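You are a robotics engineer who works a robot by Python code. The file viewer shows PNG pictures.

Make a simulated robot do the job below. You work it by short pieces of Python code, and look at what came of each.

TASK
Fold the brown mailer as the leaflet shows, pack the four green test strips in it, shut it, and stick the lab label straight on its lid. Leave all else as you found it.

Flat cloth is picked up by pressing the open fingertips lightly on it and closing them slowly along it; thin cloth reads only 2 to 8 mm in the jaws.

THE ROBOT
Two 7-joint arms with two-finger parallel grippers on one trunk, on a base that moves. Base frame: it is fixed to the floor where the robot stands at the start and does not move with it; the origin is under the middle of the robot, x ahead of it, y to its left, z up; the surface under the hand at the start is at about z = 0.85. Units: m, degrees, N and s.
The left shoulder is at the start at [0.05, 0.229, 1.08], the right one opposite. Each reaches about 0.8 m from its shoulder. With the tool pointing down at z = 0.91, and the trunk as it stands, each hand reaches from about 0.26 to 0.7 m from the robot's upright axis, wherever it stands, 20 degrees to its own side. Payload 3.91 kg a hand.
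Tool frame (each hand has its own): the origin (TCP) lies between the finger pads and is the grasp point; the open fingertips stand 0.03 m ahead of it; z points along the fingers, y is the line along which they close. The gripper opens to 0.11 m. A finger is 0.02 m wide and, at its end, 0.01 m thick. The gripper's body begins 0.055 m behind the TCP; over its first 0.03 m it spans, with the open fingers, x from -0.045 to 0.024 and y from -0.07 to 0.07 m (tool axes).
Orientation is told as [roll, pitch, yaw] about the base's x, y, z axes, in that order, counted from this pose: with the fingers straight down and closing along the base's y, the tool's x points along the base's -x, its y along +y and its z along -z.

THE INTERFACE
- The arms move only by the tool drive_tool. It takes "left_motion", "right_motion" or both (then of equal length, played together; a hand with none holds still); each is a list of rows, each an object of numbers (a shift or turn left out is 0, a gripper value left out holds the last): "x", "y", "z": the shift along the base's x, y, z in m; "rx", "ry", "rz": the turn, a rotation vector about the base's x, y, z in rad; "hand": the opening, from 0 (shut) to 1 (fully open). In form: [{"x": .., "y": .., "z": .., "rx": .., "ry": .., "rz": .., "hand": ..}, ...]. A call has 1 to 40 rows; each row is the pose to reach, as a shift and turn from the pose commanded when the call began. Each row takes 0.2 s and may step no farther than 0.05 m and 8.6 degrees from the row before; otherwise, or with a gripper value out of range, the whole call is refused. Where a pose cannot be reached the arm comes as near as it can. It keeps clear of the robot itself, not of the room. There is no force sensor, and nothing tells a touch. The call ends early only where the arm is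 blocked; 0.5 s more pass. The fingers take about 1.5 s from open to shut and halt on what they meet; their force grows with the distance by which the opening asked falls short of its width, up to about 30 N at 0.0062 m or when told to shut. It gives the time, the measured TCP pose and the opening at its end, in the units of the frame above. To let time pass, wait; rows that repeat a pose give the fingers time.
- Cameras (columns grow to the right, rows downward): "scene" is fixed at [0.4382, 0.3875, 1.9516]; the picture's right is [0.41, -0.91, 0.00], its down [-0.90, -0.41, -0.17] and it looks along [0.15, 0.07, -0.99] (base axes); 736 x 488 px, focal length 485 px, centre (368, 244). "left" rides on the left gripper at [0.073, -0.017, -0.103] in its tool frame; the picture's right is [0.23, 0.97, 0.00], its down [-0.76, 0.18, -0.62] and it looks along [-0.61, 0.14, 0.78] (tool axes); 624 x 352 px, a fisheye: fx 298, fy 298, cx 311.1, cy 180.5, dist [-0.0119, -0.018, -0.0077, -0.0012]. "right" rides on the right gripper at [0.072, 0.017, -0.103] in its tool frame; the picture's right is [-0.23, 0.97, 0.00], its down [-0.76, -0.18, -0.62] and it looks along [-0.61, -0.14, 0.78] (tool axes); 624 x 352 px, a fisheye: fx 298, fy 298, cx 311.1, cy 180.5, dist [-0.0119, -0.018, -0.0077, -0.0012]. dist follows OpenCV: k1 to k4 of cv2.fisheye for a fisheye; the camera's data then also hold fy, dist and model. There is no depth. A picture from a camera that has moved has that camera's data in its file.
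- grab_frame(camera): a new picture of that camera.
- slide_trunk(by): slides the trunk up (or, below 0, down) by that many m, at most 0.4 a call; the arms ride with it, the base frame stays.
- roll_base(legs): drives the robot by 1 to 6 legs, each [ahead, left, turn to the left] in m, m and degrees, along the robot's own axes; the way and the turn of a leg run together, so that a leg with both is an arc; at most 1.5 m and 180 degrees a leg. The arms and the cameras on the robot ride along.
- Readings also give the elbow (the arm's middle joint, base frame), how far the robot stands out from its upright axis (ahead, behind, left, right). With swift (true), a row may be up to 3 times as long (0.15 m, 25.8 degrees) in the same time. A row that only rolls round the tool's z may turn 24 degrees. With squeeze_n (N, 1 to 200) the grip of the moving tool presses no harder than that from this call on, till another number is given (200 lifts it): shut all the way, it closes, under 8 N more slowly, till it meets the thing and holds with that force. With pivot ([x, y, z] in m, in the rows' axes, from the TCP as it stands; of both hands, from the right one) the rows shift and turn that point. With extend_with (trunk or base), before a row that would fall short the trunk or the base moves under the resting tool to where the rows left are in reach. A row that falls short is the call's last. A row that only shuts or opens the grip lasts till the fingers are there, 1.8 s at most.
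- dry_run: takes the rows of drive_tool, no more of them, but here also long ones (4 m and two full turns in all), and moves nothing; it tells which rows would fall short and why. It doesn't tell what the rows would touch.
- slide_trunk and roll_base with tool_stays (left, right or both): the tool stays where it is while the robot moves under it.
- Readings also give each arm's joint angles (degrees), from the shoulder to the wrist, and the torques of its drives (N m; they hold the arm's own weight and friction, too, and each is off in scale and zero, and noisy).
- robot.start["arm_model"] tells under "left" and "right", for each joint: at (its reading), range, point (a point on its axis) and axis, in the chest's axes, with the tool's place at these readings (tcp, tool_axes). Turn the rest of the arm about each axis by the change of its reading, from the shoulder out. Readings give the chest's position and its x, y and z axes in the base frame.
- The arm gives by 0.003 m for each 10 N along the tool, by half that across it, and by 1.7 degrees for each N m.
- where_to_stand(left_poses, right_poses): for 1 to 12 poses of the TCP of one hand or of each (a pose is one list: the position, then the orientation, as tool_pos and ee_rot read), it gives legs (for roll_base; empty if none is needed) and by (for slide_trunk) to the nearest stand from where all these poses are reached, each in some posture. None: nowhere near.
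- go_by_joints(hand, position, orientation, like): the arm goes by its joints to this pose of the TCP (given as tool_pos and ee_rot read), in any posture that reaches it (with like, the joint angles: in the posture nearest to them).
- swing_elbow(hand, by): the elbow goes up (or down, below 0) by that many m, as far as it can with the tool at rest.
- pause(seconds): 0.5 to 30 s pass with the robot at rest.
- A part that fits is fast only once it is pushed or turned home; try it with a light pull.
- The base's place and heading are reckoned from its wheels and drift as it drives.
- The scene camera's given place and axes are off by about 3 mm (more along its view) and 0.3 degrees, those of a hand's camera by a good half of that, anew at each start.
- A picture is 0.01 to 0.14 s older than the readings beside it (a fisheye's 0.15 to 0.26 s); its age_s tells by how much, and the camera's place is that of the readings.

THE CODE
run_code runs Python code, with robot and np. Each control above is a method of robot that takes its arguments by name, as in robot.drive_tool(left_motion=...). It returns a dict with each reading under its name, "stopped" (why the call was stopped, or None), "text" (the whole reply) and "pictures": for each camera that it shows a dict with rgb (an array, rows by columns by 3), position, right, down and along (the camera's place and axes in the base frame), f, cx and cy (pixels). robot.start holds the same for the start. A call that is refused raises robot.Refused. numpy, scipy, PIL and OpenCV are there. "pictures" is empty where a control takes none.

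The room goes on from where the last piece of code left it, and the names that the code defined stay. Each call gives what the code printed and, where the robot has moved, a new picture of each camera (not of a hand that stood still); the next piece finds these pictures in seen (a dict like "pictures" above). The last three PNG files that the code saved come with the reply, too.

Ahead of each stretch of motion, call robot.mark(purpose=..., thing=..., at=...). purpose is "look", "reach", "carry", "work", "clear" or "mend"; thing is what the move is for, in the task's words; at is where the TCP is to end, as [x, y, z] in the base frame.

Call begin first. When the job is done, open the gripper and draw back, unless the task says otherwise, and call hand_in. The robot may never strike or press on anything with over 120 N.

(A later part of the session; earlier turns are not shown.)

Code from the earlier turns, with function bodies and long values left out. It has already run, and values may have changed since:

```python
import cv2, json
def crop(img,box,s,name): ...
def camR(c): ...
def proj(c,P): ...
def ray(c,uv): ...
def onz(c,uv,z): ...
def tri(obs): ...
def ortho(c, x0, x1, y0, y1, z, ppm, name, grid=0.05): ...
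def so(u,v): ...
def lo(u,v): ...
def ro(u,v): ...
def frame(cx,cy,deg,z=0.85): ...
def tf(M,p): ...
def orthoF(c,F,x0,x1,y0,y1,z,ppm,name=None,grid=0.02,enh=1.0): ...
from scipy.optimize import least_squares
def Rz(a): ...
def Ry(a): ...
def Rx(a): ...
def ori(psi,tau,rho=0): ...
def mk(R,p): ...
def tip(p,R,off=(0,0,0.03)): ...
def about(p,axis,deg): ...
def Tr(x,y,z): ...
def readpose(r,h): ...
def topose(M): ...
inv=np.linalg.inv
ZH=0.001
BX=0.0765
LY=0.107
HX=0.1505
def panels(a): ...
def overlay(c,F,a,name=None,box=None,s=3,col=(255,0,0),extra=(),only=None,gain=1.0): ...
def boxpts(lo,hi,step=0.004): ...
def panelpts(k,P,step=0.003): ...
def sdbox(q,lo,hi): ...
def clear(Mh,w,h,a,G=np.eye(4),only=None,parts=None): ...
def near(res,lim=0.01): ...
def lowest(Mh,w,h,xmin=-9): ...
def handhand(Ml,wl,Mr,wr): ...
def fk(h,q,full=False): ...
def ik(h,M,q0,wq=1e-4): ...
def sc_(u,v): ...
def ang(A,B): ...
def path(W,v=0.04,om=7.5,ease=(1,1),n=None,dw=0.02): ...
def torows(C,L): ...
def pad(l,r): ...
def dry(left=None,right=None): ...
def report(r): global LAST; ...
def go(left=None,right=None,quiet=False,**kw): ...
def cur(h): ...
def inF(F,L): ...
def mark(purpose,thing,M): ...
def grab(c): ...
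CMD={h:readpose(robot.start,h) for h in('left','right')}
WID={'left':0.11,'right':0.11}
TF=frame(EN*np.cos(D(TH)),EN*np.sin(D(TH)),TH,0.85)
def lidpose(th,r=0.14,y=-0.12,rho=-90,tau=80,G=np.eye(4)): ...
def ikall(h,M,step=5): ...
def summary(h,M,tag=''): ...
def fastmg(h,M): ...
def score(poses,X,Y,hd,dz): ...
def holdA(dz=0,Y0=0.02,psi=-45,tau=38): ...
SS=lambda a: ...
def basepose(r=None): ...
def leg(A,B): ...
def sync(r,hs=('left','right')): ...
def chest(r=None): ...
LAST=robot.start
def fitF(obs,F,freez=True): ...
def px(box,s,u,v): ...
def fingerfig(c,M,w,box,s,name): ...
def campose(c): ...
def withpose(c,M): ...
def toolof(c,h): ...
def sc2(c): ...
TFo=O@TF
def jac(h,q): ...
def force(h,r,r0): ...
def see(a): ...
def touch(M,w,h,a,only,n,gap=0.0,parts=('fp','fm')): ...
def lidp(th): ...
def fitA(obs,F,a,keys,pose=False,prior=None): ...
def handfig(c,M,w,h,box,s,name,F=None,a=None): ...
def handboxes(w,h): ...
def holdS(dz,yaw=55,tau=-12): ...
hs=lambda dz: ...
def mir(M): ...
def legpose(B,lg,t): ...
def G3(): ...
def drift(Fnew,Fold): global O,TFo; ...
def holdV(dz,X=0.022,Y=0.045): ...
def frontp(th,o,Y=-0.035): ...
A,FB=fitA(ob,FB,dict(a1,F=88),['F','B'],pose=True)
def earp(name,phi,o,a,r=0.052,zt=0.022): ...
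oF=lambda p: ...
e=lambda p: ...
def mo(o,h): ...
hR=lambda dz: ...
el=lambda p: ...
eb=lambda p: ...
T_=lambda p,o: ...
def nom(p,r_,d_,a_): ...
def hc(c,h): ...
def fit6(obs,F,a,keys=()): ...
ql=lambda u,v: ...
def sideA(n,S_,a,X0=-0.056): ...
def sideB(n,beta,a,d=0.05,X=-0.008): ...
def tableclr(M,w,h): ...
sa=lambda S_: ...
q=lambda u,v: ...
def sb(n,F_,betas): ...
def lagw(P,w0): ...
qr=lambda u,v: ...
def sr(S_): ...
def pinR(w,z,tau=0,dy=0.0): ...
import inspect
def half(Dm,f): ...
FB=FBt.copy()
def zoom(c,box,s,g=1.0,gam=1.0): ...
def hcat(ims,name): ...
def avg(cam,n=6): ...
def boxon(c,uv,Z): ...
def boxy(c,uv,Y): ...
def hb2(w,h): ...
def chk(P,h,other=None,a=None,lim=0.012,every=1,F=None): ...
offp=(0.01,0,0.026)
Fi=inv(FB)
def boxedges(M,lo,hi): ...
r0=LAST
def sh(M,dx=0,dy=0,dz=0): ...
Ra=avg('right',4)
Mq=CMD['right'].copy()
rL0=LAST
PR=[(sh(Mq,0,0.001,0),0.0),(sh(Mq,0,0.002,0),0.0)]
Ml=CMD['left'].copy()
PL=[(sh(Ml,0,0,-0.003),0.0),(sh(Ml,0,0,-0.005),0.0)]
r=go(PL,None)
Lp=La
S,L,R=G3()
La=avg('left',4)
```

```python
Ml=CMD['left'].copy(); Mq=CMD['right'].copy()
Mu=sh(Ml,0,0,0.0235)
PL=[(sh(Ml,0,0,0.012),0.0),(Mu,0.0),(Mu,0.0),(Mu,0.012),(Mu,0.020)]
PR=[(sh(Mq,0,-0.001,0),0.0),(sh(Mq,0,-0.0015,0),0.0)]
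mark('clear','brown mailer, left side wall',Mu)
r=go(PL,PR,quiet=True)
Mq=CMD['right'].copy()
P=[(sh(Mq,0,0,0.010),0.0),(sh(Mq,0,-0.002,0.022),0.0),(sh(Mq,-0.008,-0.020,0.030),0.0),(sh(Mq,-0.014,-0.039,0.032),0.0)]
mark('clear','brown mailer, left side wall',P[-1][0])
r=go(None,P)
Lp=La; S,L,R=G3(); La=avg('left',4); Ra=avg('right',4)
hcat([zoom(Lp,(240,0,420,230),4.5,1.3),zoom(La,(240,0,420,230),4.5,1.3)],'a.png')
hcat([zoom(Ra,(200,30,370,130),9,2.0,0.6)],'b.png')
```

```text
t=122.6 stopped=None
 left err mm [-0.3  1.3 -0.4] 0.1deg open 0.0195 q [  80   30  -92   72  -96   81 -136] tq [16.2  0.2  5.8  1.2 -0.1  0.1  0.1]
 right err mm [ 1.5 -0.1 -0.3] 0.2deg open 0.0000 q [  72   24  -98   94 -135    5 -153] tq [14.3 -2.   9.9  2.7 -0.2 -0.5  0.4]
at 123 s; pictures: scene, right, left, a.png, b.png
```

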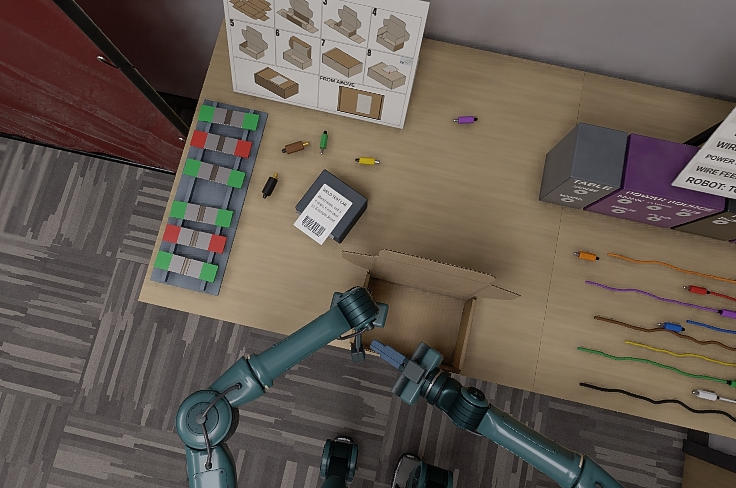

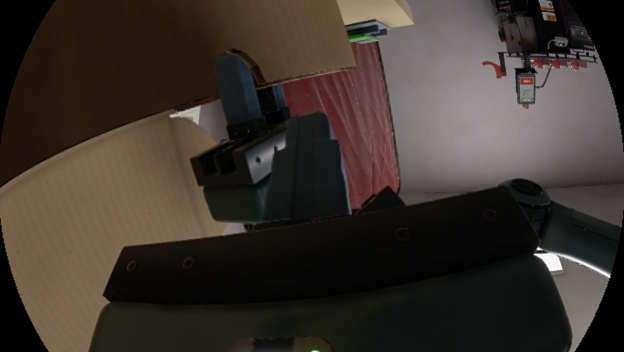

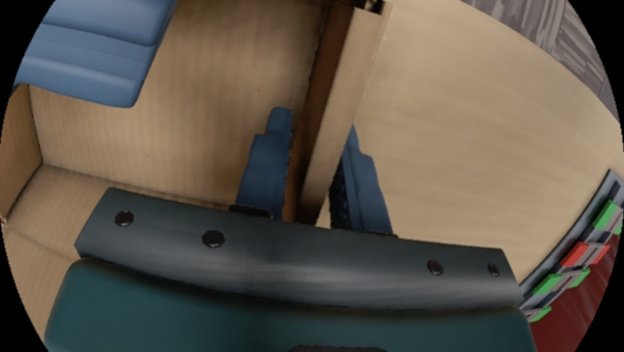

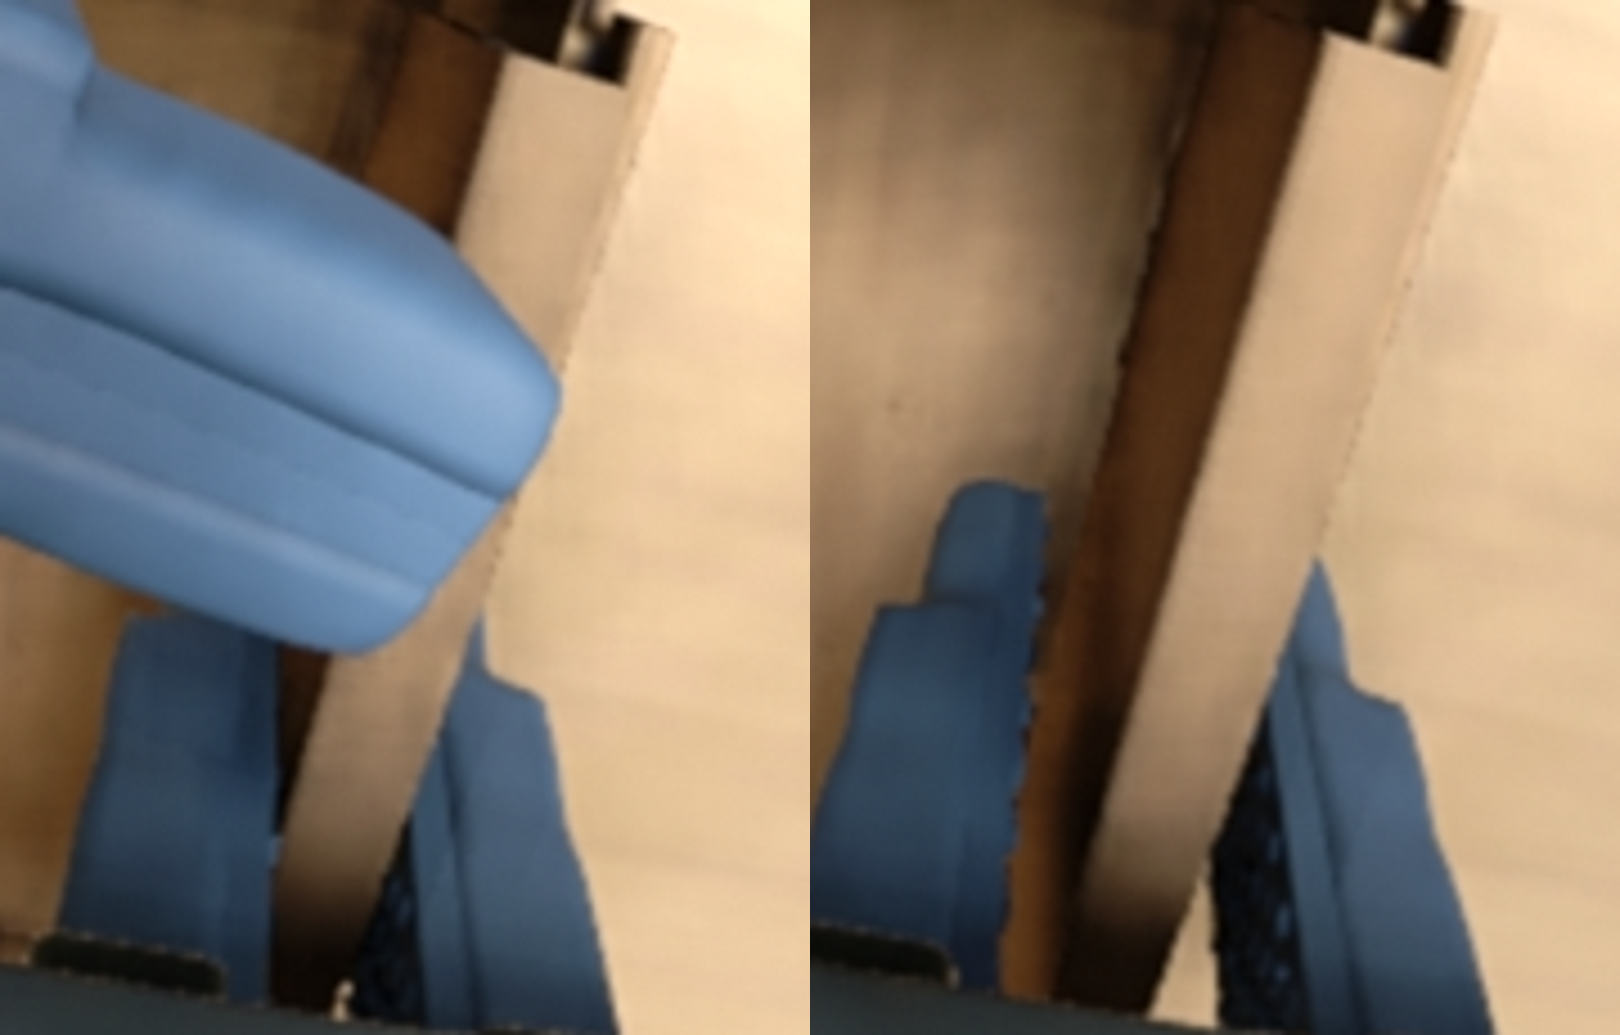

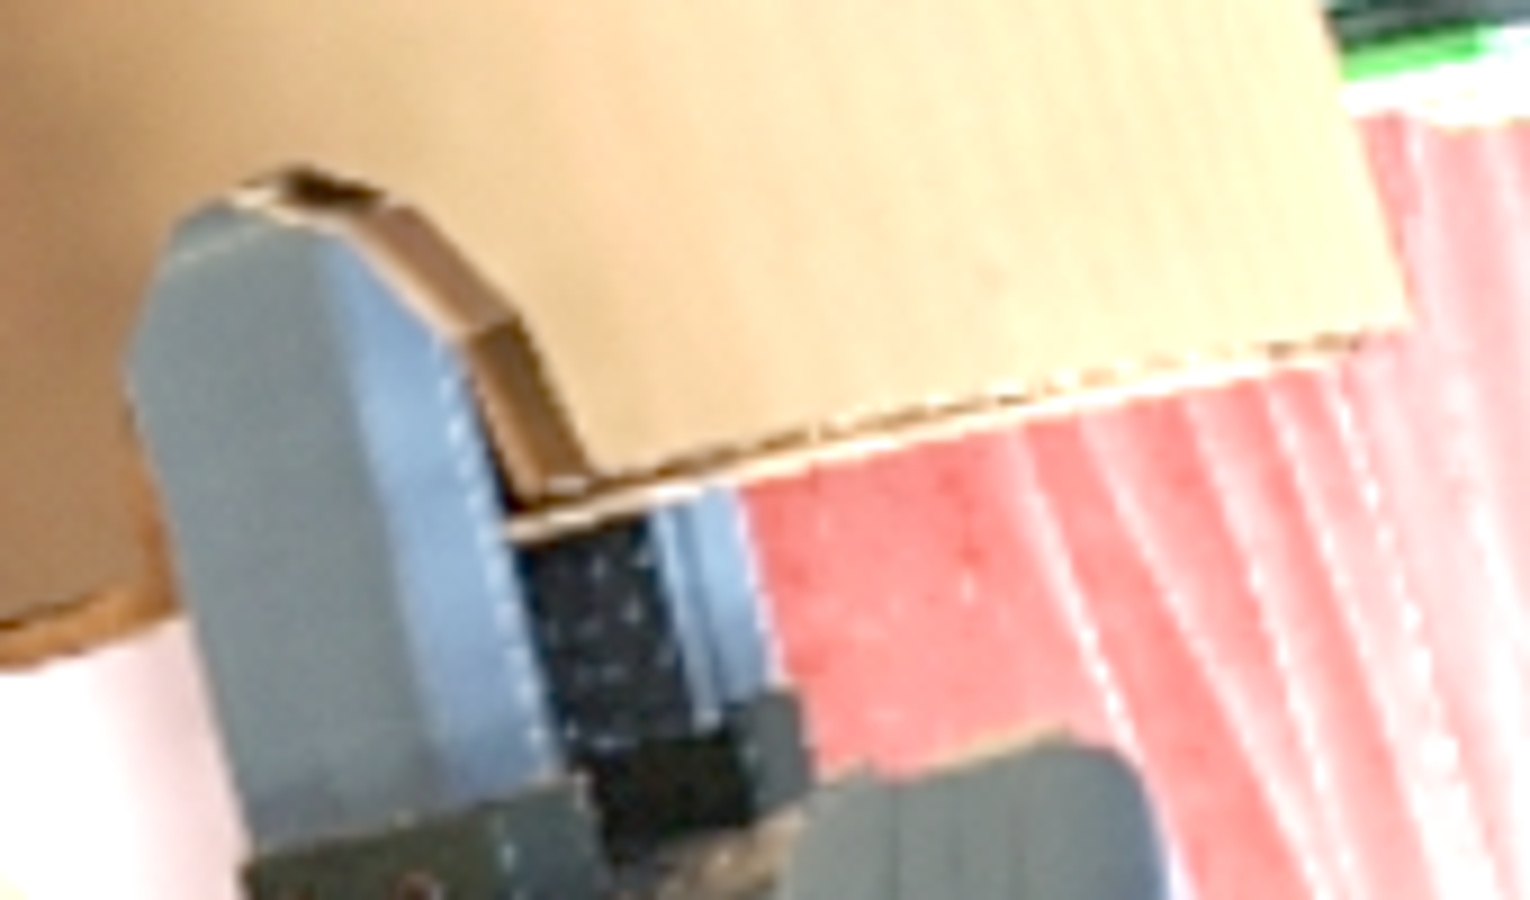

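```python
for uv in [(240+380/4.5,100/4.5),(240+295/4.5,450/4.5)]: print('L inner bottom',boxon(L,uv,0.003).round(4))
print('L top',[boxon(L,uv,0.077).round(4) for uv in [(240+515/4.5,32/4.5),(240+635/4.5,70/4.5),(240+685/4.5,15/4.5)]])
print('robot in table frame',(inv(TFo)@basepose()).round(3))
STR={'G1':(0.098,0.719,-1.8),'G2':(0.223,0.719,2),'G3':(0.322,0.716,-2),'G4':(0.462,0.720,2.3)}
def stripR(yaw,lean=0): return Rz(yaw)@Rx(lean)@ori(90,0,0)
def bestmg(h,M,fam='A+',elmin=None,C=None):
    o=[x for x in ikall(h,M,10) if x[1][1]<90 and (x[1][5]>0)==(fam=='A+')]
    if not o: return -10,None
    b=max(o,key=lambda x:x[3]); return b[3],b
res=[]
for lean in (0,):
  for hd in (-30,-40,-50,-60):
    for x in (-0.30,-0.33,-0.36):
      for y in (0.42,0.48,0.54,0.60):
        for cz in (1.08,1.13,1.18,1.23):
            C=Tr(x,y,cz-0.85)@mk(Rz(hd),[0,0,0]); Ci=inv(C)
            Ms=[tip([s[0],s[1],z],stripR(s[2],lean)) for s in (STR['G1'],STR['G4']) for z in (0.015,0.07)]+[tip([0.095+X,0.2,z],stripR(0)) for X in(-0.035,0.02) for z in (0.005,0.11)]
            Sh=np.array([0.05,0.229,0]); ds=[np.linalg.norm(tf(Ci@M,[0,0,-0.19])-Sh) for M in Ms]
            if max(ds)>0.595 or min(ds)<0.24: continue
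            m=[bestmg('left',Ci@M)[0] for M in Ms]
            res.append((min(m),hd,x,y,cz,round(min(ds),3),round(max(ds),3),np.round(m).astype(int).tolist()))
res.sort(key=lambda x:-x[0])
for x in res[:25]: print(x)
```

```text
L inner bottom [-0.0572  0.1122  0.003 ]
L inner bottom [-0.0136  0.1122  0.003 ]
L top [array([-0.0725,  0.1132,  0.077 ]), array([-0.0723,  0.1201,  0.077 ]), array([-0.0763,  0.1219,  0.077 ])]
robot in table frame [[ 1.     0.017  0.    -0.468]
 [-0.017  1.     0.     0.149]
 [ 0.     0.     1.    -0.851]
 [ 0.     0.     0.     1.   ]]
(np.float64(13.071251392771273), -60, -0.3, 0.42, 1.18, np.float64(0.29), np.float64(0.593), [16, 13, 34, 38, 24, 20, 30, 26])
(np.float64(12.518235900132822), -60, -0.3, 0.42, 1.13, np.float64(0.287), np.float64(0.587), [13, 13, 38, 38, 21, 21, 27, 27])
(np.float64(12.490491100066038), -60, -0.3, 0.42, 1.08, np.float64(0.287), np.float64(0.588), [12, 14, 39, 33, 20, 23, 26, 26])
(np.float64(9.311822901535493), -50, -0.3, 0.42, 1.18, np.float64(0.272), np.float64(0.594), [12, 9, 33, 37, 33, 29, 39, 33])
(np.float64(8.732111592575507), -50, -0.3, 0.42, 1.13, np.float64(0.269), np.float64(0.588), [9, 9, 37, 35, 30, 30, 36, 34])
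(np.float64(8.703007206610664), -50, -0.3, 0.42, 1.08, np.float64(0.269), np.float64(0.59), [9, 10, 36, 35, 29, 32, 33, 30])
(np.float64(7.81294544852318), -60, -0.33, 0.48, 1.13, np.float64(0.265), np.float64(0.595), [9, 8, 32, 33, 36, 31, 38, 29])
(np.float64(6.4718862528922045), -60, -0.3, 0.48, 1.23, np.float64(0.258), np.float64(0.583), [11, 6, 36, 37, 40, 33, 42, 37])
(np.float64(4.241000512703067), -50, -0.3, 0.48, 1.23, np.float64(0.248), np.float64(0.588), [9, 4, 37, 39, 42, 39, 43, 36])
(np.float64(3.8157995588324525), -60, -0.3, 0.48, 1.18, np.float64(0.246), np.float64(0.572), [7, 4, 36, 39, 36, 33, 41, 33])
(np.float64(3.1867816283997854), -60, -0.3, 0.48, 1.13, np.float64(0.242), np.float64(0.566), [4, 3, 39, 42, 34, 33, 37, 28])
(np.float64(3.155160406088271), -60, -0.3, 0.48, 1.08, np.float64(0.242), np.float64(0.568), [3, 5, 43, 37, 33, 30, 33, 29])
at 123 s; pictures: none, as the robot has not moved
```

```python
Ti=inv(TF)
for n,uv,z in [('leaf BL',(232,91),0.85),('leaf BR',(403,128),0.85),('screen a',(0,135),0.03),('screen b',(175,172),0.03),('wheel',(340,455),0.15),('knee',(410,470),0.5)]:
    print(n,tf(Ti,onz(S,np.array(uv,float),z)).round(3))
# leaflet lean: side edges must be perpendicular to the bottom edge
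a=onz(S,np.array((232,91.)),0.85); b=onz(S,np.array((403,128.)),0.85); u=(b-a)/np.linalg.norm(b-a)
for p,uv in((a,(223,0)),(b,(429,2))):
    o=np.array(S['position']); d=np.ravel(ray(S,np.array(uv,float)))[-3:]; t=((p-o)@u)/(d@u); print(tf(Ti,o+t*d).round(3))
A0=dict(A); A0.update(B=87,F=88,H=0,K=0,DL=0,DR=0)
def lidF(a):
    "frame on hinge H: x = normal into the box side (d), y = box Y, z = along the lid (r)"
    MH=panels(a)['lid'][0]
    return MH@mk(np.array([[0,0,1.],[0,1,0],[1,0,0]])@np.diag([1,1,1]),[HX,0,ZH])
print(lidF(A0).round(3), np.linalg.det(lidF(A0)[:3,:3]))
```

```text
leaf BL [ 0.532  0.739 -0.   ]
leaf BR [ 0.531  0.312 -0.   ]
screen a [ 0.482  1.965 -0.82 ]
screen b [ 0.49   1.206 -0.82 ]
wheel [-0.402  0.287 -0.7  ]
knee [-0.308  0.086 -0.35 ]
[0.647 0.738 0.181]
[0.678 0.312 0.263]
[[-0.999  0.     0.052  0.08 ]
 [ 0.     1.     0.     0.   ]
 [ 0.052  0.     0.999  0.075]
 [ 0.     0.     0.     1.   ]] -0.9999999999999996
at 123 s; pictures: none, as the robot has not moved
```

```python
Aref=dict(A); Aref.update(B=90,F=90,H=0,K=0,DL=0,DR=0)
Pref=panels(Aref)
def on(panel,a,Mref): return panels(a)[panel][0]@inv(Pref[panel][0])@Mref
XL=BX; ZHg=0.075
def mir(M):
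    Sg=np.diag([1,-1,1,1.]); return Sg@M@Sg
def flapM(h,a,beta=35,r=0.092,d=0.022,rho=180):
    M=tip([XL,LY+d,ZHg+r],ori(-90,beta,rho))
    return on('dL',a,M) if h=='left' else on('dR',a,mir(M))
def tuckM(h,a,beta=0,Y=0.06,d=0.018):
    M=tip([XL,Y,ZHg+0.15+d],ori(-90,beta,180))
    return on('tuck',a,M if h=='left' else mir(M))
def aa(**k):
    a=dict(A0); a.update(k); return a
seqL=[tuckM('left',aa(K=k)) for k in(0,50,110)]+[flapM('left',aa(K=60,DL=d,H=hh)) for d,hh in((0,0),(50,0),(95,0),(95,30),(95,52))]
for dist in (0.44,0.50,0.56):
  for cz in (1.08,1.18,1.28):
    C=Tr(-dist,0,cz-0.85); Ci=inv(C); Sh=np.array([0.05,0.229,0])
    ds=[round(float(np.linalg.norm(tf(Ci@M,[0,0,-0.19])-Sh)),2) for M in seqL]
    print(dist,cz,ds,[int(bestmg('left',Ci@M)[0]) for M in seqL])
Ci=inv(Tr(-0.52,0,0.33))
for M in seqL: summary('left',Ci@M)
for d,hh in((0,0),(50,0),(95,0),(95,30),(95,52)):
    a=aa(K=65,DL=d,DR=d,H=hh); M=flapM('left',a); print(d,hh,near(clear(M,0.004,'left',a),0.015),handhand(M,0.004,flapM('right',a),0.004))
```

```text
0.44 1.08 [0.57, 0.38, 0.31, 0.5, 0.39, 0.38, 0.25, 0.23] [17, 33, 17, 39, 36, 34, 5, 1]
0.44 1.18 [0.54, 0.35, 0.35, 0.49, 0.37, 0.36, 0.27, 0.29] [27, 26, 26, 43, 31, 29, 8, 12]
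0.44 1.28 [0.52, 0.35, 0.41, 0.49, 0.38, 0.37, 0.31, 0.36] [34, 26, 40, 50, 33, 31, 17, 28]
0.5 1.08 [0.62, 0.43, 0.36, 0.56, 0.45, 0.44, 0.31, 0.28] [-10, 40, 28, 32, 46, 37, 16, 10]
0.5 1.18 [0.59, 0.41, 0.39, 0.55, 0.43, 0.42, 0.32, 0.32] [20, 38, 36, 41, 46, 41, 11, 20]
0.5 1.28 [0.58, 0.4, 0.45, 0.55, 0.44, 0.43, 0.36, 0.39] [26, 31, 44, 44, 48, 37, 13, 36]
0.56 1.08 [0.67, 0.48, 0.41, 0.62, 0.51, 0.49, 0.36, 0.33] [-10, 41, 30, -10, 47, 38, 24, 17]
0.56 1.18 [0.65, 0.46, 0.44, 0.61, 0.49, 0.48, 0.37, 0.37] [-10, 42, 40, 21, 55, 42, 12, 27]
0.56 1.28 [0.63, 0.46, 0.49, 0.61, 0.5, 0.48, 0.4, 0.43] [-10, 31, 42, 9, 57, 40, 10, 40]
 | A+ sw -135..155 best 125 mg 13 q [106, -9, -115, 16, -58, 101, -66] | A- sw -135..155 best 125 mg 13 q [106, -9, -115, 16, 122, -101, 114]
 | A+ sw 0..165 best 115 mg 42 q [110, 24, -104, 100, -120, 71, -6] | A- sw 0..165 best 70 mg 18 q [74, 19, -60, 100, 33, -97, 150]
 | A+ sw -15..130 best 50 mg 40 q [34, 18, -56, 103, 119, 58, -8] | A- sw -15..150 best 115 mg 19 q [86, 20, -119, 103, -28, -95, -152]
 | A+ sw -145..140 best 105 mg 39 q [99, 27, -108, 52, -41, 75, -72] | A- sw -145..125 best 90 mg 35 q [92, 28, -91, 52, 125, -80, 112]
 | A+ sw 0..140 best 90 mg 52 q [92, 42, -88, 92, -93, 60, 12] | A- sw -25..115 best 10 mg 5 q [48, 4, -9, 92, 30, -109, 164] | B+ sw 120..125 best 120 mg 2 q [-62, 145, 54, 92, -70, 39, 8]
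 | A+ sw -5..155 best 110 mg 42 q [105, 28, -105, 96, -110, 72, 78] | A- sw 0..155 best 110 mg 42 q [105, 28, -105, 96, 70, -72, -102]
 | A+ sw -10..155 best 135 mg 13 q [115, 21, -133, 121, -151, 74, 130] | A- sw -5..155 best 20 mg 22 q [21, 3, -30, 121, -20, -85, -148]
 | A+ sw -20..105 best 10 mg 23 q [-1, 2, -29, 120, 133, 47, 45] | A- sw -20..145 best 10 mg 23 q [-1, 2, -29, 120, -47, -47, -135]
0 0 {'rm/dL': 1.0, 'fm/dL': 1.0, 'fp/dL': 1.0, 'rp/dL': 1.0, 'fm/lid': 13.0, 'fp/lid': 13.0} (0.2318, 'cam/cam')
50 0 {'rm/dL': 1.0, 'fm/dL': 1.0, 'fp/dL': 1.0, 'rp/dL': 1.0, 'fm/lid': 13.0, 'fp/lid': 13.0, 'body/tuck': 13.6} (0.1893, 'body/body')
95 0 {'body/tuck': -11.8, 'kp/tuck': 0.3, 'rm/dL': 1.0, 'fm/dL': 1.0, 'fp/dL': 1.0, 'rp/dL': 1.0, 'km/tuck': 8.9, 'fp/lid': 11.8, 'fm/lid': 13.0, 'rp/tuck': 13.9} (0.0752, 'body/body')
95 30 {'body/tuck': -11.8, 'kp/tuck': 0.3, 'rm/dL': 1.0, 'fm/dL': 1.0, 'fp/dL': 1.0, 'rp/dL': 1.0, 'km/tuck': 8.9, 'fp/lid': 11.8, 'fm/lid': 13.0, 'rp/tuck': 13.9} (0.0752, 'body/body')
95 52 {'body/tuck': -11.8, 'kp/tuck': 0.3, 'rm/dL': 1.0, 'fm/dL': 1.0, 'fp/dL': 1.0, 'rp/dL': 1.0, 'km/tuck': 8.9, 'fp/lid': 11.8, 'fm/lid': 13.0, 'rp/tuck': 13.9, 'motor/front': 14.5} (0.0752, 'body/body')
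at 123 s; pictures: none, as the robot has not moved
```

```python
def evalstand(x,y,hd,cz,lean1=15):
    Ci=inv(Tr(x,y,cz-0.85)@mk(Rz(hd),[0,0,0])); Sh=np.array([0.05,0.229,0])
    Ms=[tip([0.098,0.719,z],stripR(0,-lean1)) for z in (0.015,0.06)]+[tip([0.462,0.72,z],stripR(0)) for z in (0.015,0.07)]+[tip(p,stripR(0)) for p in ([0.18,0.61,0.12],[0.14,0.49,0.125],[0.10,0.40,0.12],[0.06,0.2,0.11],[0.115,0.2,0.005],[0.088,0.315,0.11])]
    return [round(float(np.linalg.norm(tf(Ci@M,[0,0,-0.19])-Sh)),3) for M in Ms],[int(bestmg('left',Ci@M)[0]) for M in Ms]
print(tf(tip([0,0,0],stripR(0,-15)),[0,0,-0.19]), stripR(0)[:,0])
for st in [(-0.31,0.497,-50,1.18),(-0.325,0.535,-60,1.18),(-0.315,0.50,-50,1.13),(-0.30,0.48,-45,1.18),(-0.315,0.52,-50,1.18)]:
    print(st,*evalstand(*st))
Ci=inv(Tr(-0.31,0.497,0.33)@mk(Rz(-50),[0,0,0]))
for M in [tip([0.098,0.719,0.015],stripR(0,-15)),tip([0.462,0.72,0.015],stripR(0)),tip([0.115,0.2,0.005],stripR(0))]: summary('left',Ci@M)
```

```text
[0.     0.0569 0.2125] [-0. -1.  0.]
(-0.31, 0.497, -50, 1.18) [0.282, 0.269, 0.584, 0.577, 0.283, 0.269, 0.289, 0.437, 0.472, 0.348] [11, 8, 39, 36, 11, 8, 12, 36, 38, 25]
(-0.325, 0.535, -60, 1.18) [0.281, 0.268, 0.583, 0.576, 0.282, 0.269, 0.289, 0.437, 0.472, 0.348] [11, 8, 39, 38, 11, 8, 12, 35, 40, 25]
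(-0.315, 0.5, -50, 1.13) [0.27, 0.265, 0.582, 0.58, 0.294, 0.282, 0.3, 0.445, 0.469, 0.356] [8, 7, 35, 36, 13, 8, 15, 33, 36, 27]
(-0.3, 0.48, -45, 1.18) [0.282, 0.269, 0.584, 0.577, 0.283, 0.27, 0.29, 0.438, 0.473, 0.348] [11, 8, 38, 35, 11, 8, 13, 34, 37, 25]
(-0.315, 0.52, -50, 1.18) [0.273, 0.259, 0.584, 0.578, 0.288, 0.284, 0.309, 0.46, 0.494, 0.37] [9, 6, 38, 36, 12, 11, 17, 35, 38, 30]
 | A+ sw -180..175 best -175 mg 11 q [151, 45, 101, 133, 78, 35, 159] | A- sw -180..175 best -180 mg 11 q [157, 46, 99, 133, -106, -30, -19] | B+ sw -180..175 best -175 mg 11 q [-29, 135, -79, 133, 78, 35, 159] | B- sw -180..175 best -180 mg 11 q [-23, 134, -81, 133, -106, -30, -19]
 | A+ sw -175..110 best 95 mg 40 q [77, 81, -99, 42, -75, 74, -80] | A- sw -175..110 best 95 mg 40 q [77, 81, -99, 42, 105, -74, 100] | B+ sw 130..155 best 140 mg 2 q [-64, 112, 1, 42, -29, 62, -91] | B- sw 130..150 best 140 mg 2 q [-64, 112, 1, 42, 151, -62, 89]
 | A+ sw 35..145 best 105 mg 40 q [88, 29, -106, 86, -91, 73, 17] | A- sw 60..145 best 105 mg 9 q [88, 29, -106, 86, 89, -73, -163]
at 123 s; pictures: none, as the robot has not moved
```

```python
Fi=inv(FB); Bp=basepose()
Ml=CMD['left']
WL=[cur('left'),(sh(Ml,0,0.001,0.03),0.024),(sh(Ml,0,0.001,0.072),0.024),(FB@tip([-0.02,0.135,0.125],ori(30,0)),0.04),(FB@tip([-0.025,0.16,0.135],ori(75,0)),0.054)]
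PL=path(WL,v=0.04,om=8)
RPARK=tip([0.37,-0.22,1.05],ori(80,40,180))
WR=[cur('right'),(FB@tip([-0.10,0.0,0.135],ori(68,62,-15)),0.0),(FB@tip([-0.15,-0.15,0.18],ori(70,42,-95)),0.01),(Bp@RPARK,0.02)]
PR=path(WR,v=0.045,om=8.3)
PL=[cur('left')]*1+PL
print(len(PL),len(PR))
chk(PR,'right',other=PL,every=2); chk(PL,'left',every=2)
print(dry(PL,PR))
summary('right',inv(chest())@PR[-1][0])
```

```text
14 23
 0 tip [-0.075  0.057  0.111] w 0.000 {} mg 25 hh (0.0245, 'cam/fp')
 2 tip [-0.102 -0.005  0.137] w 0.000 {} mg 31 hh (0.0882, 'body/fm')
 4 tip [-0.116 -0.046  0.151] w 0.001 {} mg 25 hh (0.127, 'cam/fp')
 6 tip [-0.125 -0.076  0.161] w 0.003 {} mg 22 hh (0.1433, 'cam/fp')
 8 tip [-0.133 -0.101  0.168] w 0.005 {} mg 21 hh (0.165, 'cam/fp')
10 tip [-0.142 -0.126  0.175] w 0.008 {} mg 20 hh (0.1966, 'cam/fp')
12 tip [-0.152 -0.154  0.181] w 0.010 {} mg 19 hh (0.2346, 'cam/fp')
14 tip [-0.163 -0.185  0.187] w 0.013 {} mg 19 hh (0.2638, 'cam/fp')
16 tip [-0.173 -0.213  0.192] w 0.015 {} mg 20 hh (0.2908, 'cam/fp')
18 tip [-0.183 -0.239  0.196] w 0.017 {} mg 20 hh (0.3177, 'cam/fp')
20 tip [-0.191 -0.262  0.198] w 0.019 {} mg 21 hh (0.3445, 'cam/fp')
22 tip [-0.196 -0.277  0.199] w 0.020 {} mg 21 hh (0.362, 'cam/fp')
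 0 tip [-0.007  0.115  0.021] w 0.020 {'rp/topL': 5.5, 'rp/outL': 5.5, 'fp/outL': 5.5, 'rm/topL': 5.8, 'rm/inL': 5.8, 'fm/inL': 5.8, 'fm/eFL': 8.2, 'rm/eFL': 8.2, 'fp/eBL': 8.8, 'fp/eFL': 9.6, 'rp/eFL': 9.6, 'rp/eBL': 9.8, 'fm/eBL': 10.4, 'rm/eBL': 11.3, 'rp/inL': 12.0, 'fp/inL': 12.0} mg 36
 2 tip [-0.007  0.116  0.079] w 0.024 {'fm/topL': 7.4, 'fm/inL': 7.4, 'fp/topL': 9.0, 'fp/outL': 9.0} mg 36
 4 tip [-0.013  0.123  0.115] w 0.031 {} mg 34
 6 tip [-0.019  0.133  0.124] w 0.038 {} mg 33
 8 tip [-0.022  0.142  0.129] w 0.045 {} mg 33
10 tip [-0.025  0.151  0.133] w 0.050 {} mg 33
12 tip [-0.025  0.158  0.135] w 0.053 {} mg 33
13 tip [-0.025  0.16   0.135] w 0.054 {} mg 33
every row is in reach
 | A+ sw -160..90 best 50 mg 21 q [26, 62, -6, 123, -75, 90, -35] | A- sw -160..90 best 50 mg 21 q [26, 62, -6, 123, 105, -90, 145] | B+ sw 85..145 best 90 mg 21 q [-35, 101, 36, 123, -52, 58, -51] | B- sw 85..145 best 90 mg 21 q [-35, 101, 36, 123, 128, -58, 129]
at 123 s; pictures: scene
```

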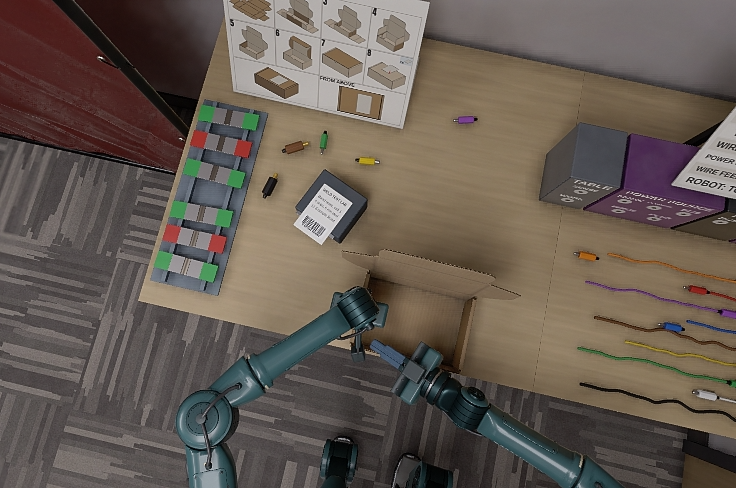

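```python
def qw(P,w0,step=0.0032):
    out=[]; w=w0; ws=[x[1] for x in P]
    for i,(M,t) in enumerate(P):
        # next plateau / turning value
        j=i
        while j+1<len(ws) and abs(ws[j+1]-ws[j])>1e-6 and (ws[j+1]-ws[j])*(t-w)>=0: j+=1
        end=ws[j]
        if abs(t-w)>=step:
            w=end if abs(end-t)<step else t
        elif i==len(P)-1: w=t
        out.append((M,w))
    return out
RPARK=tip([0.39,-0.22,1.05],ori(80,40,180))
WR=[cur('right'),(FB@tip([-0.10,0.0,0.135],ori(68,62,-15)),0.0),(FB@tip([-0.14,-0.15,0.18],ori(70,42,-95)),0.0),(Bp@RPARK,0.0)]
PR=path(WR,v=0.045,om=8.3)
PL=qw([cur('left')]+path(WL,v=0.035,om=6),WID['left'])
print([round(w,4) for _,w in PL])
mark('clear','brown mailer',PL[-1][0])
r=go(PL,PR)
S,L,R=G3()
overlay(S,FB,A,'c.png',(270,220,570,420),4.5)
overlay(L,FB,A,'a.png',None,2.5)
```

```text
[0.02, 0.02, 0.024, 0.024, 0.0286, 0.0318, 0.0318, 0.0379, 0.0379, 0.0429, 0.0429, 0.0473, 0.0473, 0.054, 0.054, 0.054, 0.054]
t=128.1 stopped=None
 left err mm [-1.3  1.2 -0.3] 0.1deg open 0.0537 q [ 89  39 -86  82 -91  93 -61] tq [16.1  0.5  6.3  1.2 -0.   0.1  0.1]
 right err mm [ 1.4 -1.2 -1.5] 0.3deg open 0.0000 q [ 95  80 -91 119 -59  64 -47] tq [ 8.4 -3.3  8.8 -0.5  0.3 -0.2  0.4]
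at 128 s; pictures: scene, right, left, c.png, a.png
```

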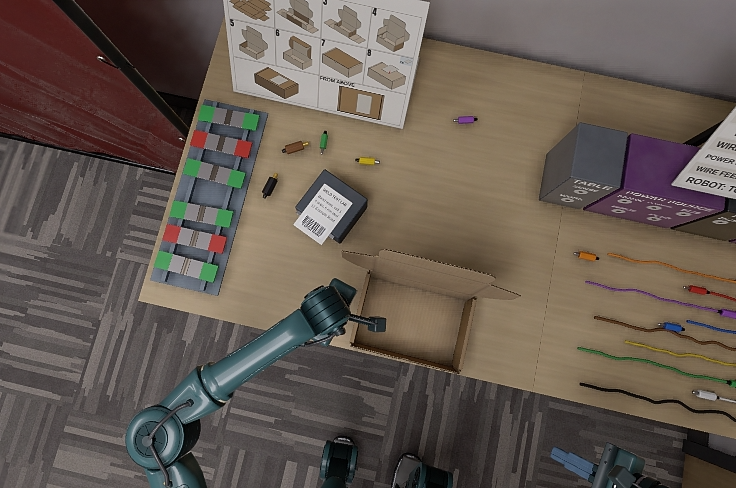

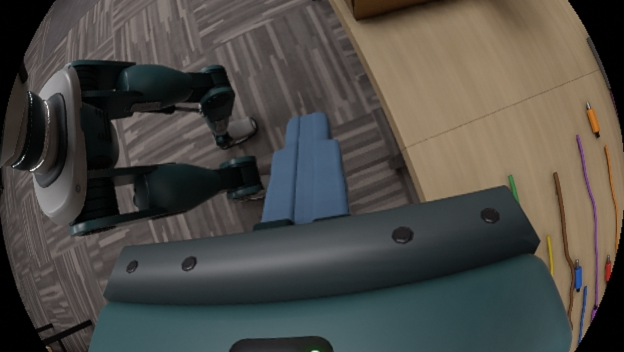

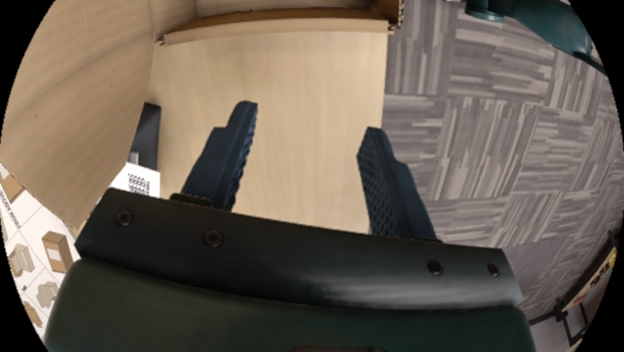

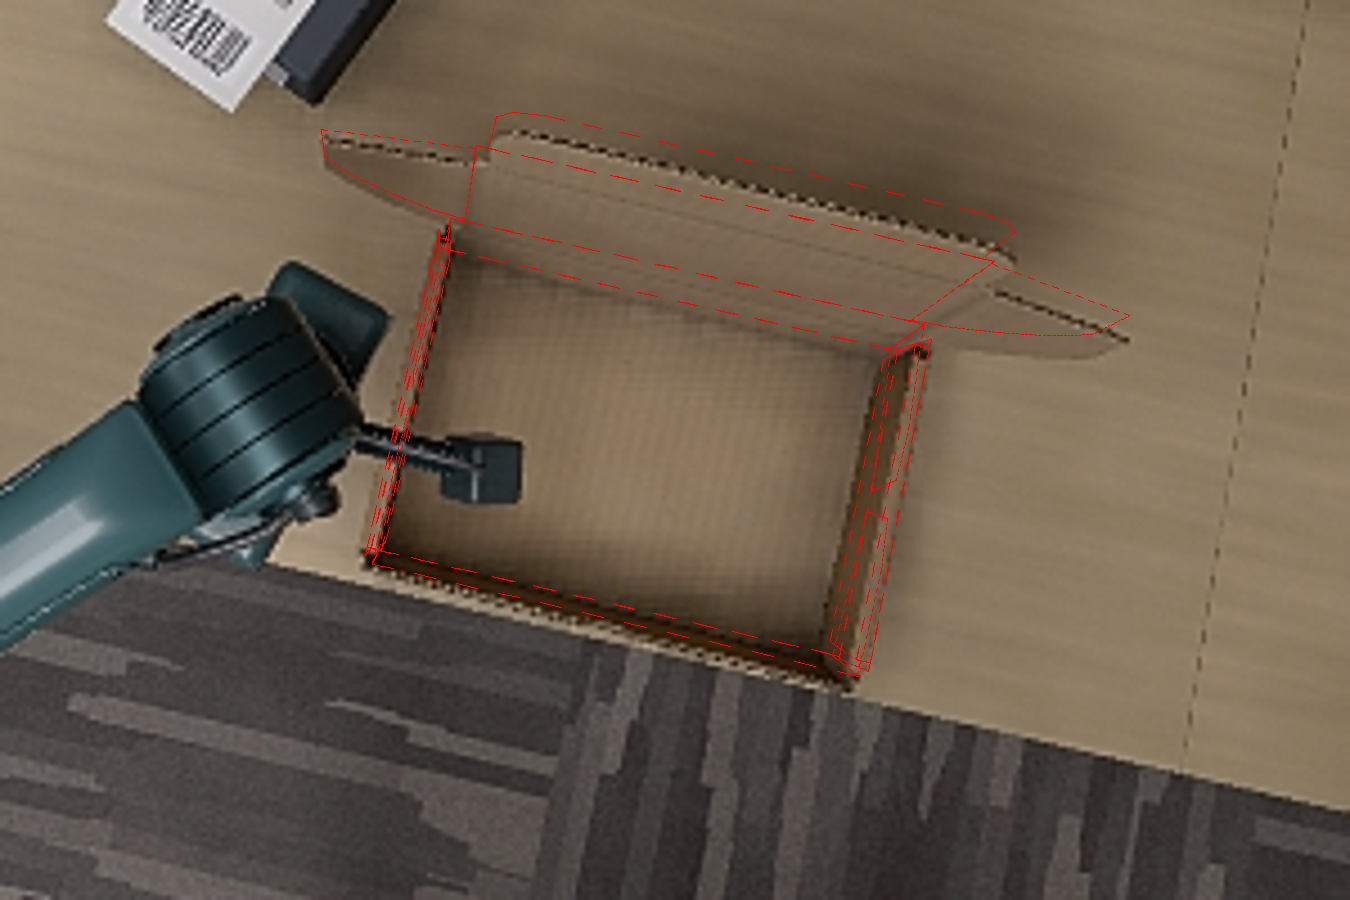

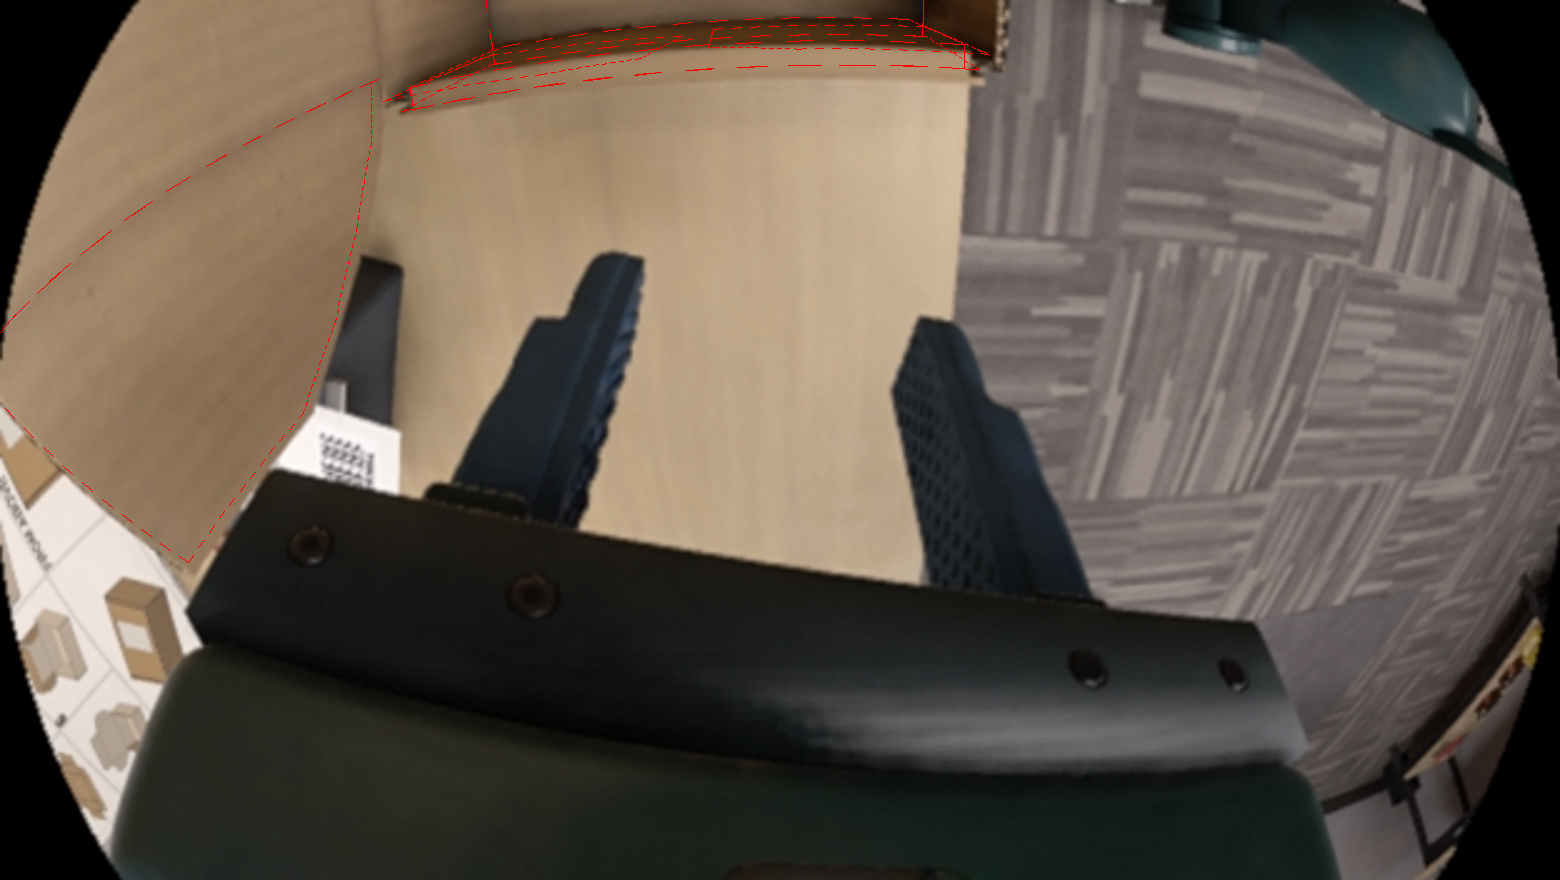

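```python
Tg=TFo@Tr(-0.315,0.51,0)@mk(Rz(-50),[0,0,0]); Tg[2,3]=0
lg=leg(basepose(),Tg); print(lg)
for t in (0.25,0.5,0.75,1.0):
    Bq=inv(TFo)@legpose(basepose(),lg,t); print(Bq[:2,3].round(3),round(np.degrees(np.arctan2(Bq[1,0],Bq[0,0])),1), tf(Bq,[0.39,-0.22,1.05]).round(3))
Lb=L
mark('reach','green test strips',CMD['left'])
r=robot.roll_base(legs=[[float(x) for x in lg]],tool_stays='left')
sync(r); report(r); print(r['text'][:300]); print((inv(TFo)@basepose()).round(3))
S,L,R=G3()
overlay(L,FB,A,'a.png',None,2.5)
```

```text
[-0.01798616857048922, 0.40336385729258273, -49.0426084616155]
[-0.46  0.25] -13.2 [-0.13  -0.054  0.199]
[-0.43   0.346] -25.5 [-0.173 -0.02   0.199]
[-0.382  0.434] -37.7 [-0.208  0.022  0.199]
[-0.315  0.51 ] -50.0 [-0.233  0.07   0.199]
t=136.9 stopped=None
 left err mm [0. 0. 0.] 0.0deg open 0.0537 q [ 89  56 -86 126 -89  93  15] tq [10.9 -0.2  5.5  0.7 -0.1  0.1  0. ]
 right err mm [0. 0. 0.] 0.0deg open 0.0000 q [ 95  80 -91 119 -59  64 -47] tq [ 8.4 -2.7  8.9 -0.6  0.3 -0.2  0.3]
time: 136.9
left_tool_pos: [0.4329, 0.4391, 1.0158]
left_ee_rot: [-0.3, 0.1, 83.8]
left_opening: 0.0537
left_joint angles: [88.7, 56.0, -85.8, 125.9, -89.0, 92.8, 14.8]
left_joint torques: [10.88, -0.23, 5.52, 0.67, -0.08, 0.06, 0.04]
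left_elbow: [0.52, 0.7291, 1.1911]
right_tool_pos: [0.1625, 0.091
[[ 0.604  0.797  0.    -0.309]
 [-0.797  0.604  0.     0.514]
 [ 0.     0.     1.    -0.851]
 [ 0.     0.     0.     1.   ]]
at 137 s; pictures: scene, right, left, a.png
```

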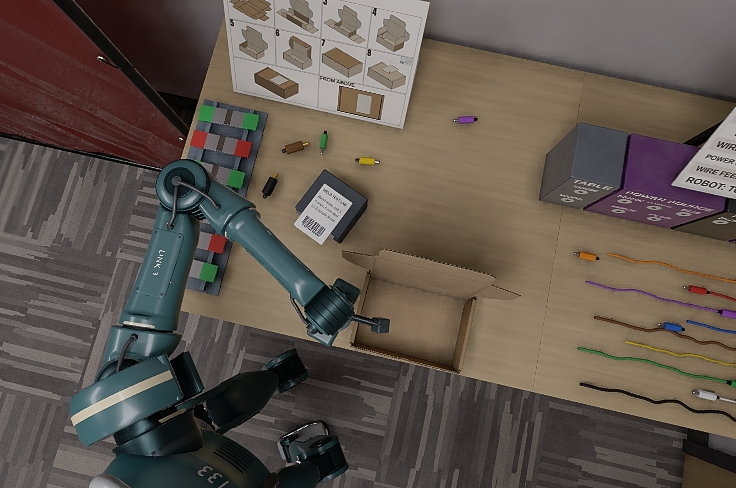

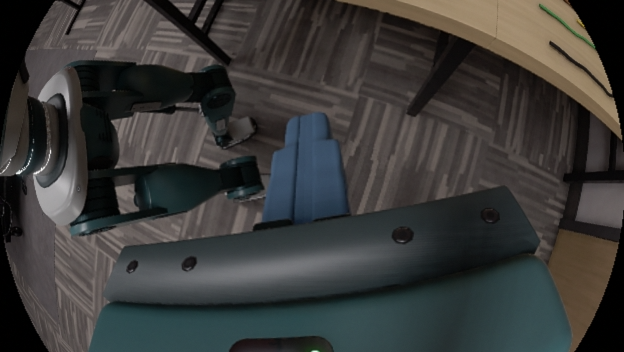

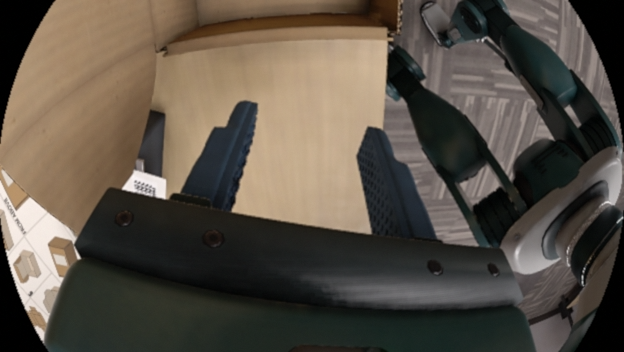

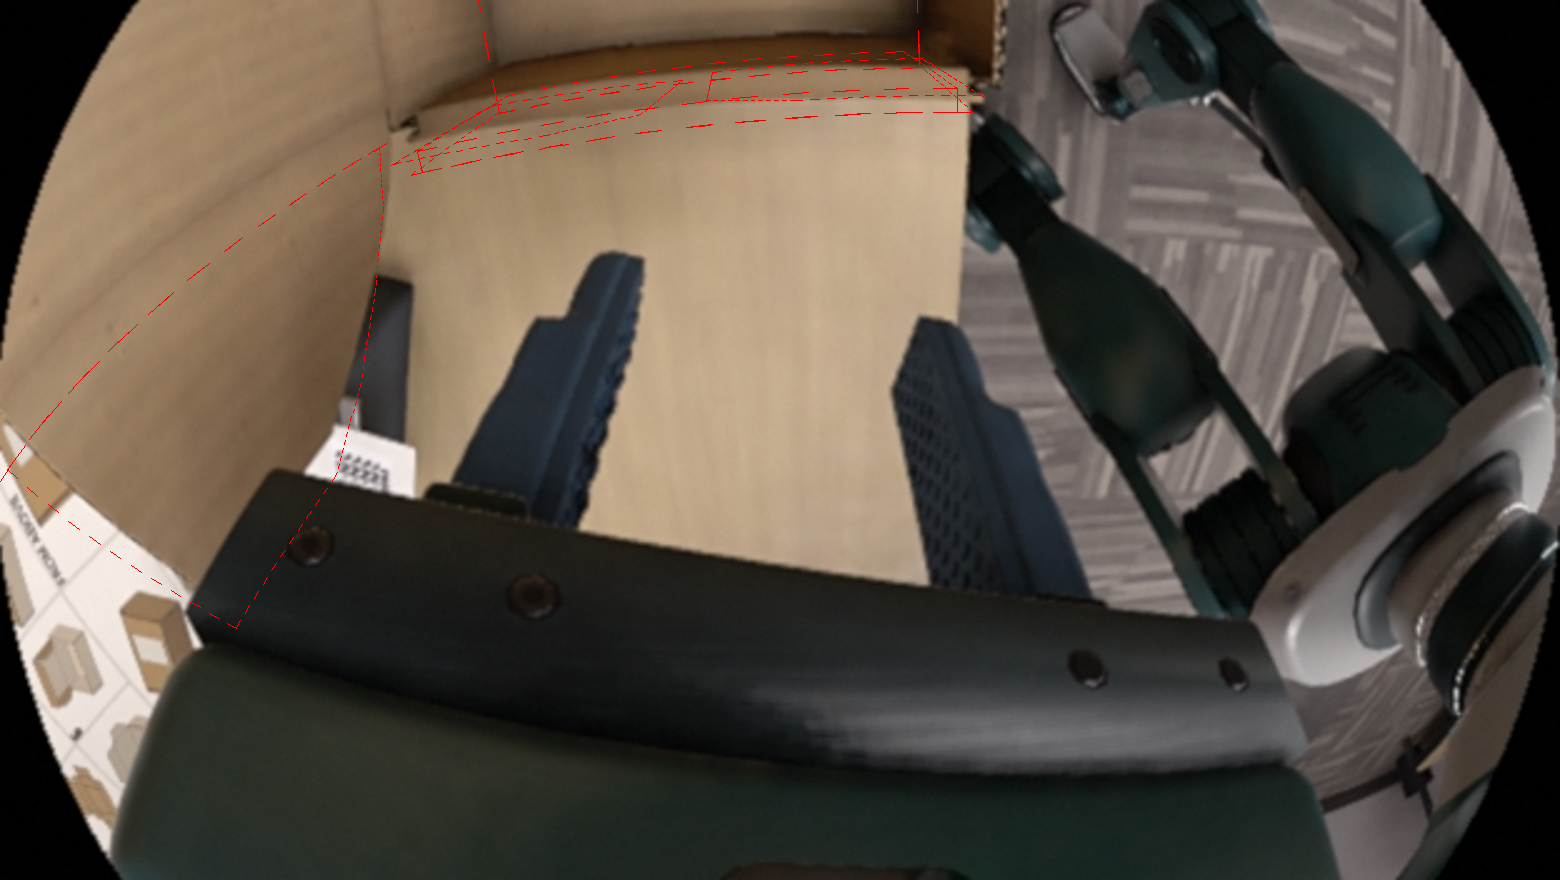

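```python
def cornerfit(c,uv,win=3):
    g=cv2.cvtColor(c['rgb'],cv2.COLOR_RGB2GRAY); p=np.float32([[uv]])-0.5
    cv2.cornerSubPix(g,p,(win,win),(-1,-1),(cv2.TERM_CRITERIA_EPS+cv2.TERM_CRITERIA_MAX_ITER,30,0.01)); return p[0,0]+0.5
feats=[((985,82),(983,100),0.077),((400,112),(412,140),0.077),((400,432),(415,447),0.075),((403,268),(412,283),0.0),((1003,68),(1001,87),0.075)]
Pw=[onz(Lb,np.array(a)/2.5,FB[2,3]+z) for a,b,z in feats]
edge=[onz(Lb,np.array(a)/2.5,FB[2,3]) for a in ((968,100),(955,310))]
c0=CMD['left'][:3,3].copy()
def Dm_(x): return Tr(x[0],x[1],x[3])@about(c0,[0,0,1],x[2])
def f(x):
    Dm=Dm_(x); e=[np.ravel(proj(L,tf(Dm,p)))-np.array(b)/2.5 for p,(a,b,z) in zip(Pw,feats)]
    E=tf(Dm,np.array(edge)); u=(E[1]-E[0])/np.linalg.norm(E[1]-E[0]); n=np.cross([0,0,1],u)
    e2=[1200*((onz(L,np.array(b)/2.5,FB[2,3]+x[3])-E[0])@n) for b in ((968,130),(960,310))]
    return np.r_[np.concatenate(e),e2,x[3]*300]
s=least_squares(f,np.zeros(4),x_scale=[0.001,0.001,0.3,0.001]); print(s.x,f(s.x).round(1))
print((inv(TFo)@Lb['tool']).round(4)); print((inv(TFo)@L['tool']).round(4))
Dm=Dm_(s.x); print((inv(Dm@TFo)@basepose()).round(3))
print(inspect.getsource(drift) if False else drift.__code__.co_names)
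```

```text
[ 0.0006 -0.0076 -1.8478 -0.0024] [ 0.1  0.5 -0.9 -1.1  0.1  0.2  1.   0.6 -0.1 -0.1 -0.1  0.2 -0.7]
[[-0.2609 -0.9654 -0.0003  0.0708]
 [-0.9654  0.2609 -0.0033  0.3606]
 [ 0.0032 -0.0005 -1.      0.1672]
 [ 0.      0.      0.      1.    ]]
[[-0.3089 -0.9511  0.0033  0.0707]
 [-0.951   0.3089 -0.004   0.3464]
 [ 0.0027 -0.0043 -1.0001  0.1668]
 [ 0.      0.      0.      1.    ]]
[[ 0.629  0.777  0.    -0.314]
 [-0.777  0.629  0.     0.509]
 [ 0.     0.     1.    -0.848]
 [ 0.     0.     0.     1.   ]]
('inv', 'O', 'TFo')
at 137 s; pictures: none, as the robot has not moved
```

```python
Dm=Tr(s.x[0],s.x[1],0)@about(c0,[0,0,1],s.x[2])
Fn=Dm@FB; drift(Fn,FB); FB=Fn; Fi=inv(FB)
print((inv(TFo)@FB).round(3))
def TP(p,R): return TFo@tip(p,R)
g=STR['G2']
W=[cur('left'),(TP([0.095,0.42,0.14],stripR(-10)),0.054),(TP([0.165,0.56,0.125],stripR(-2)),0.054),(TP([0.215,0.69,0.09],stripR(2)),0.054),(TP([g[0],g[1],0.06],stripR(g[2])),0.054)]
P=path(W,v=0.045)
chk(P,'left',lim=0.03); print(dry(P))
```

```text
[[ 1.    -0.     0.     0.095]
 [-0.     1.     0.     0.2  ]
 [ 0.     0.     1.     0.   ]
 [ 0.     0.     0.     1.   ]]
 0 tip [-0.018  0.172  0.137] w 0.054 {} mg 16
 1 tip [-0.003  0.212  0.14 ] w 0.054 {} mg 12
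 2 tip [0.014 0.251 0.139] w 0.054 {} mg 9
 3 tip [0.034 0.289 0.135] w 0.054 {} mg 8
 4 tip [0.054 0.326 0.13 ] w 0.054 {} mg 9
 5 tip [0.072 0.364 0.124] w 0.054 {} mg 7
 6 tip [0.088 0.403 0.118] w 0.054 {} mg 9
 7 tip [0.103 0.441 0.109] w 0.054 {} mg 7
 8 tip [0.117 0.479 0.095] w 0.054 {} mg 3
 9 tip [0.125 0.507 0.075] w 0.054 {} mg 4
10 tip [0.128 0.519 0.06 ] w 0.054 {} mg 6
every row is in reach
at 137 s; pictures: scene
```

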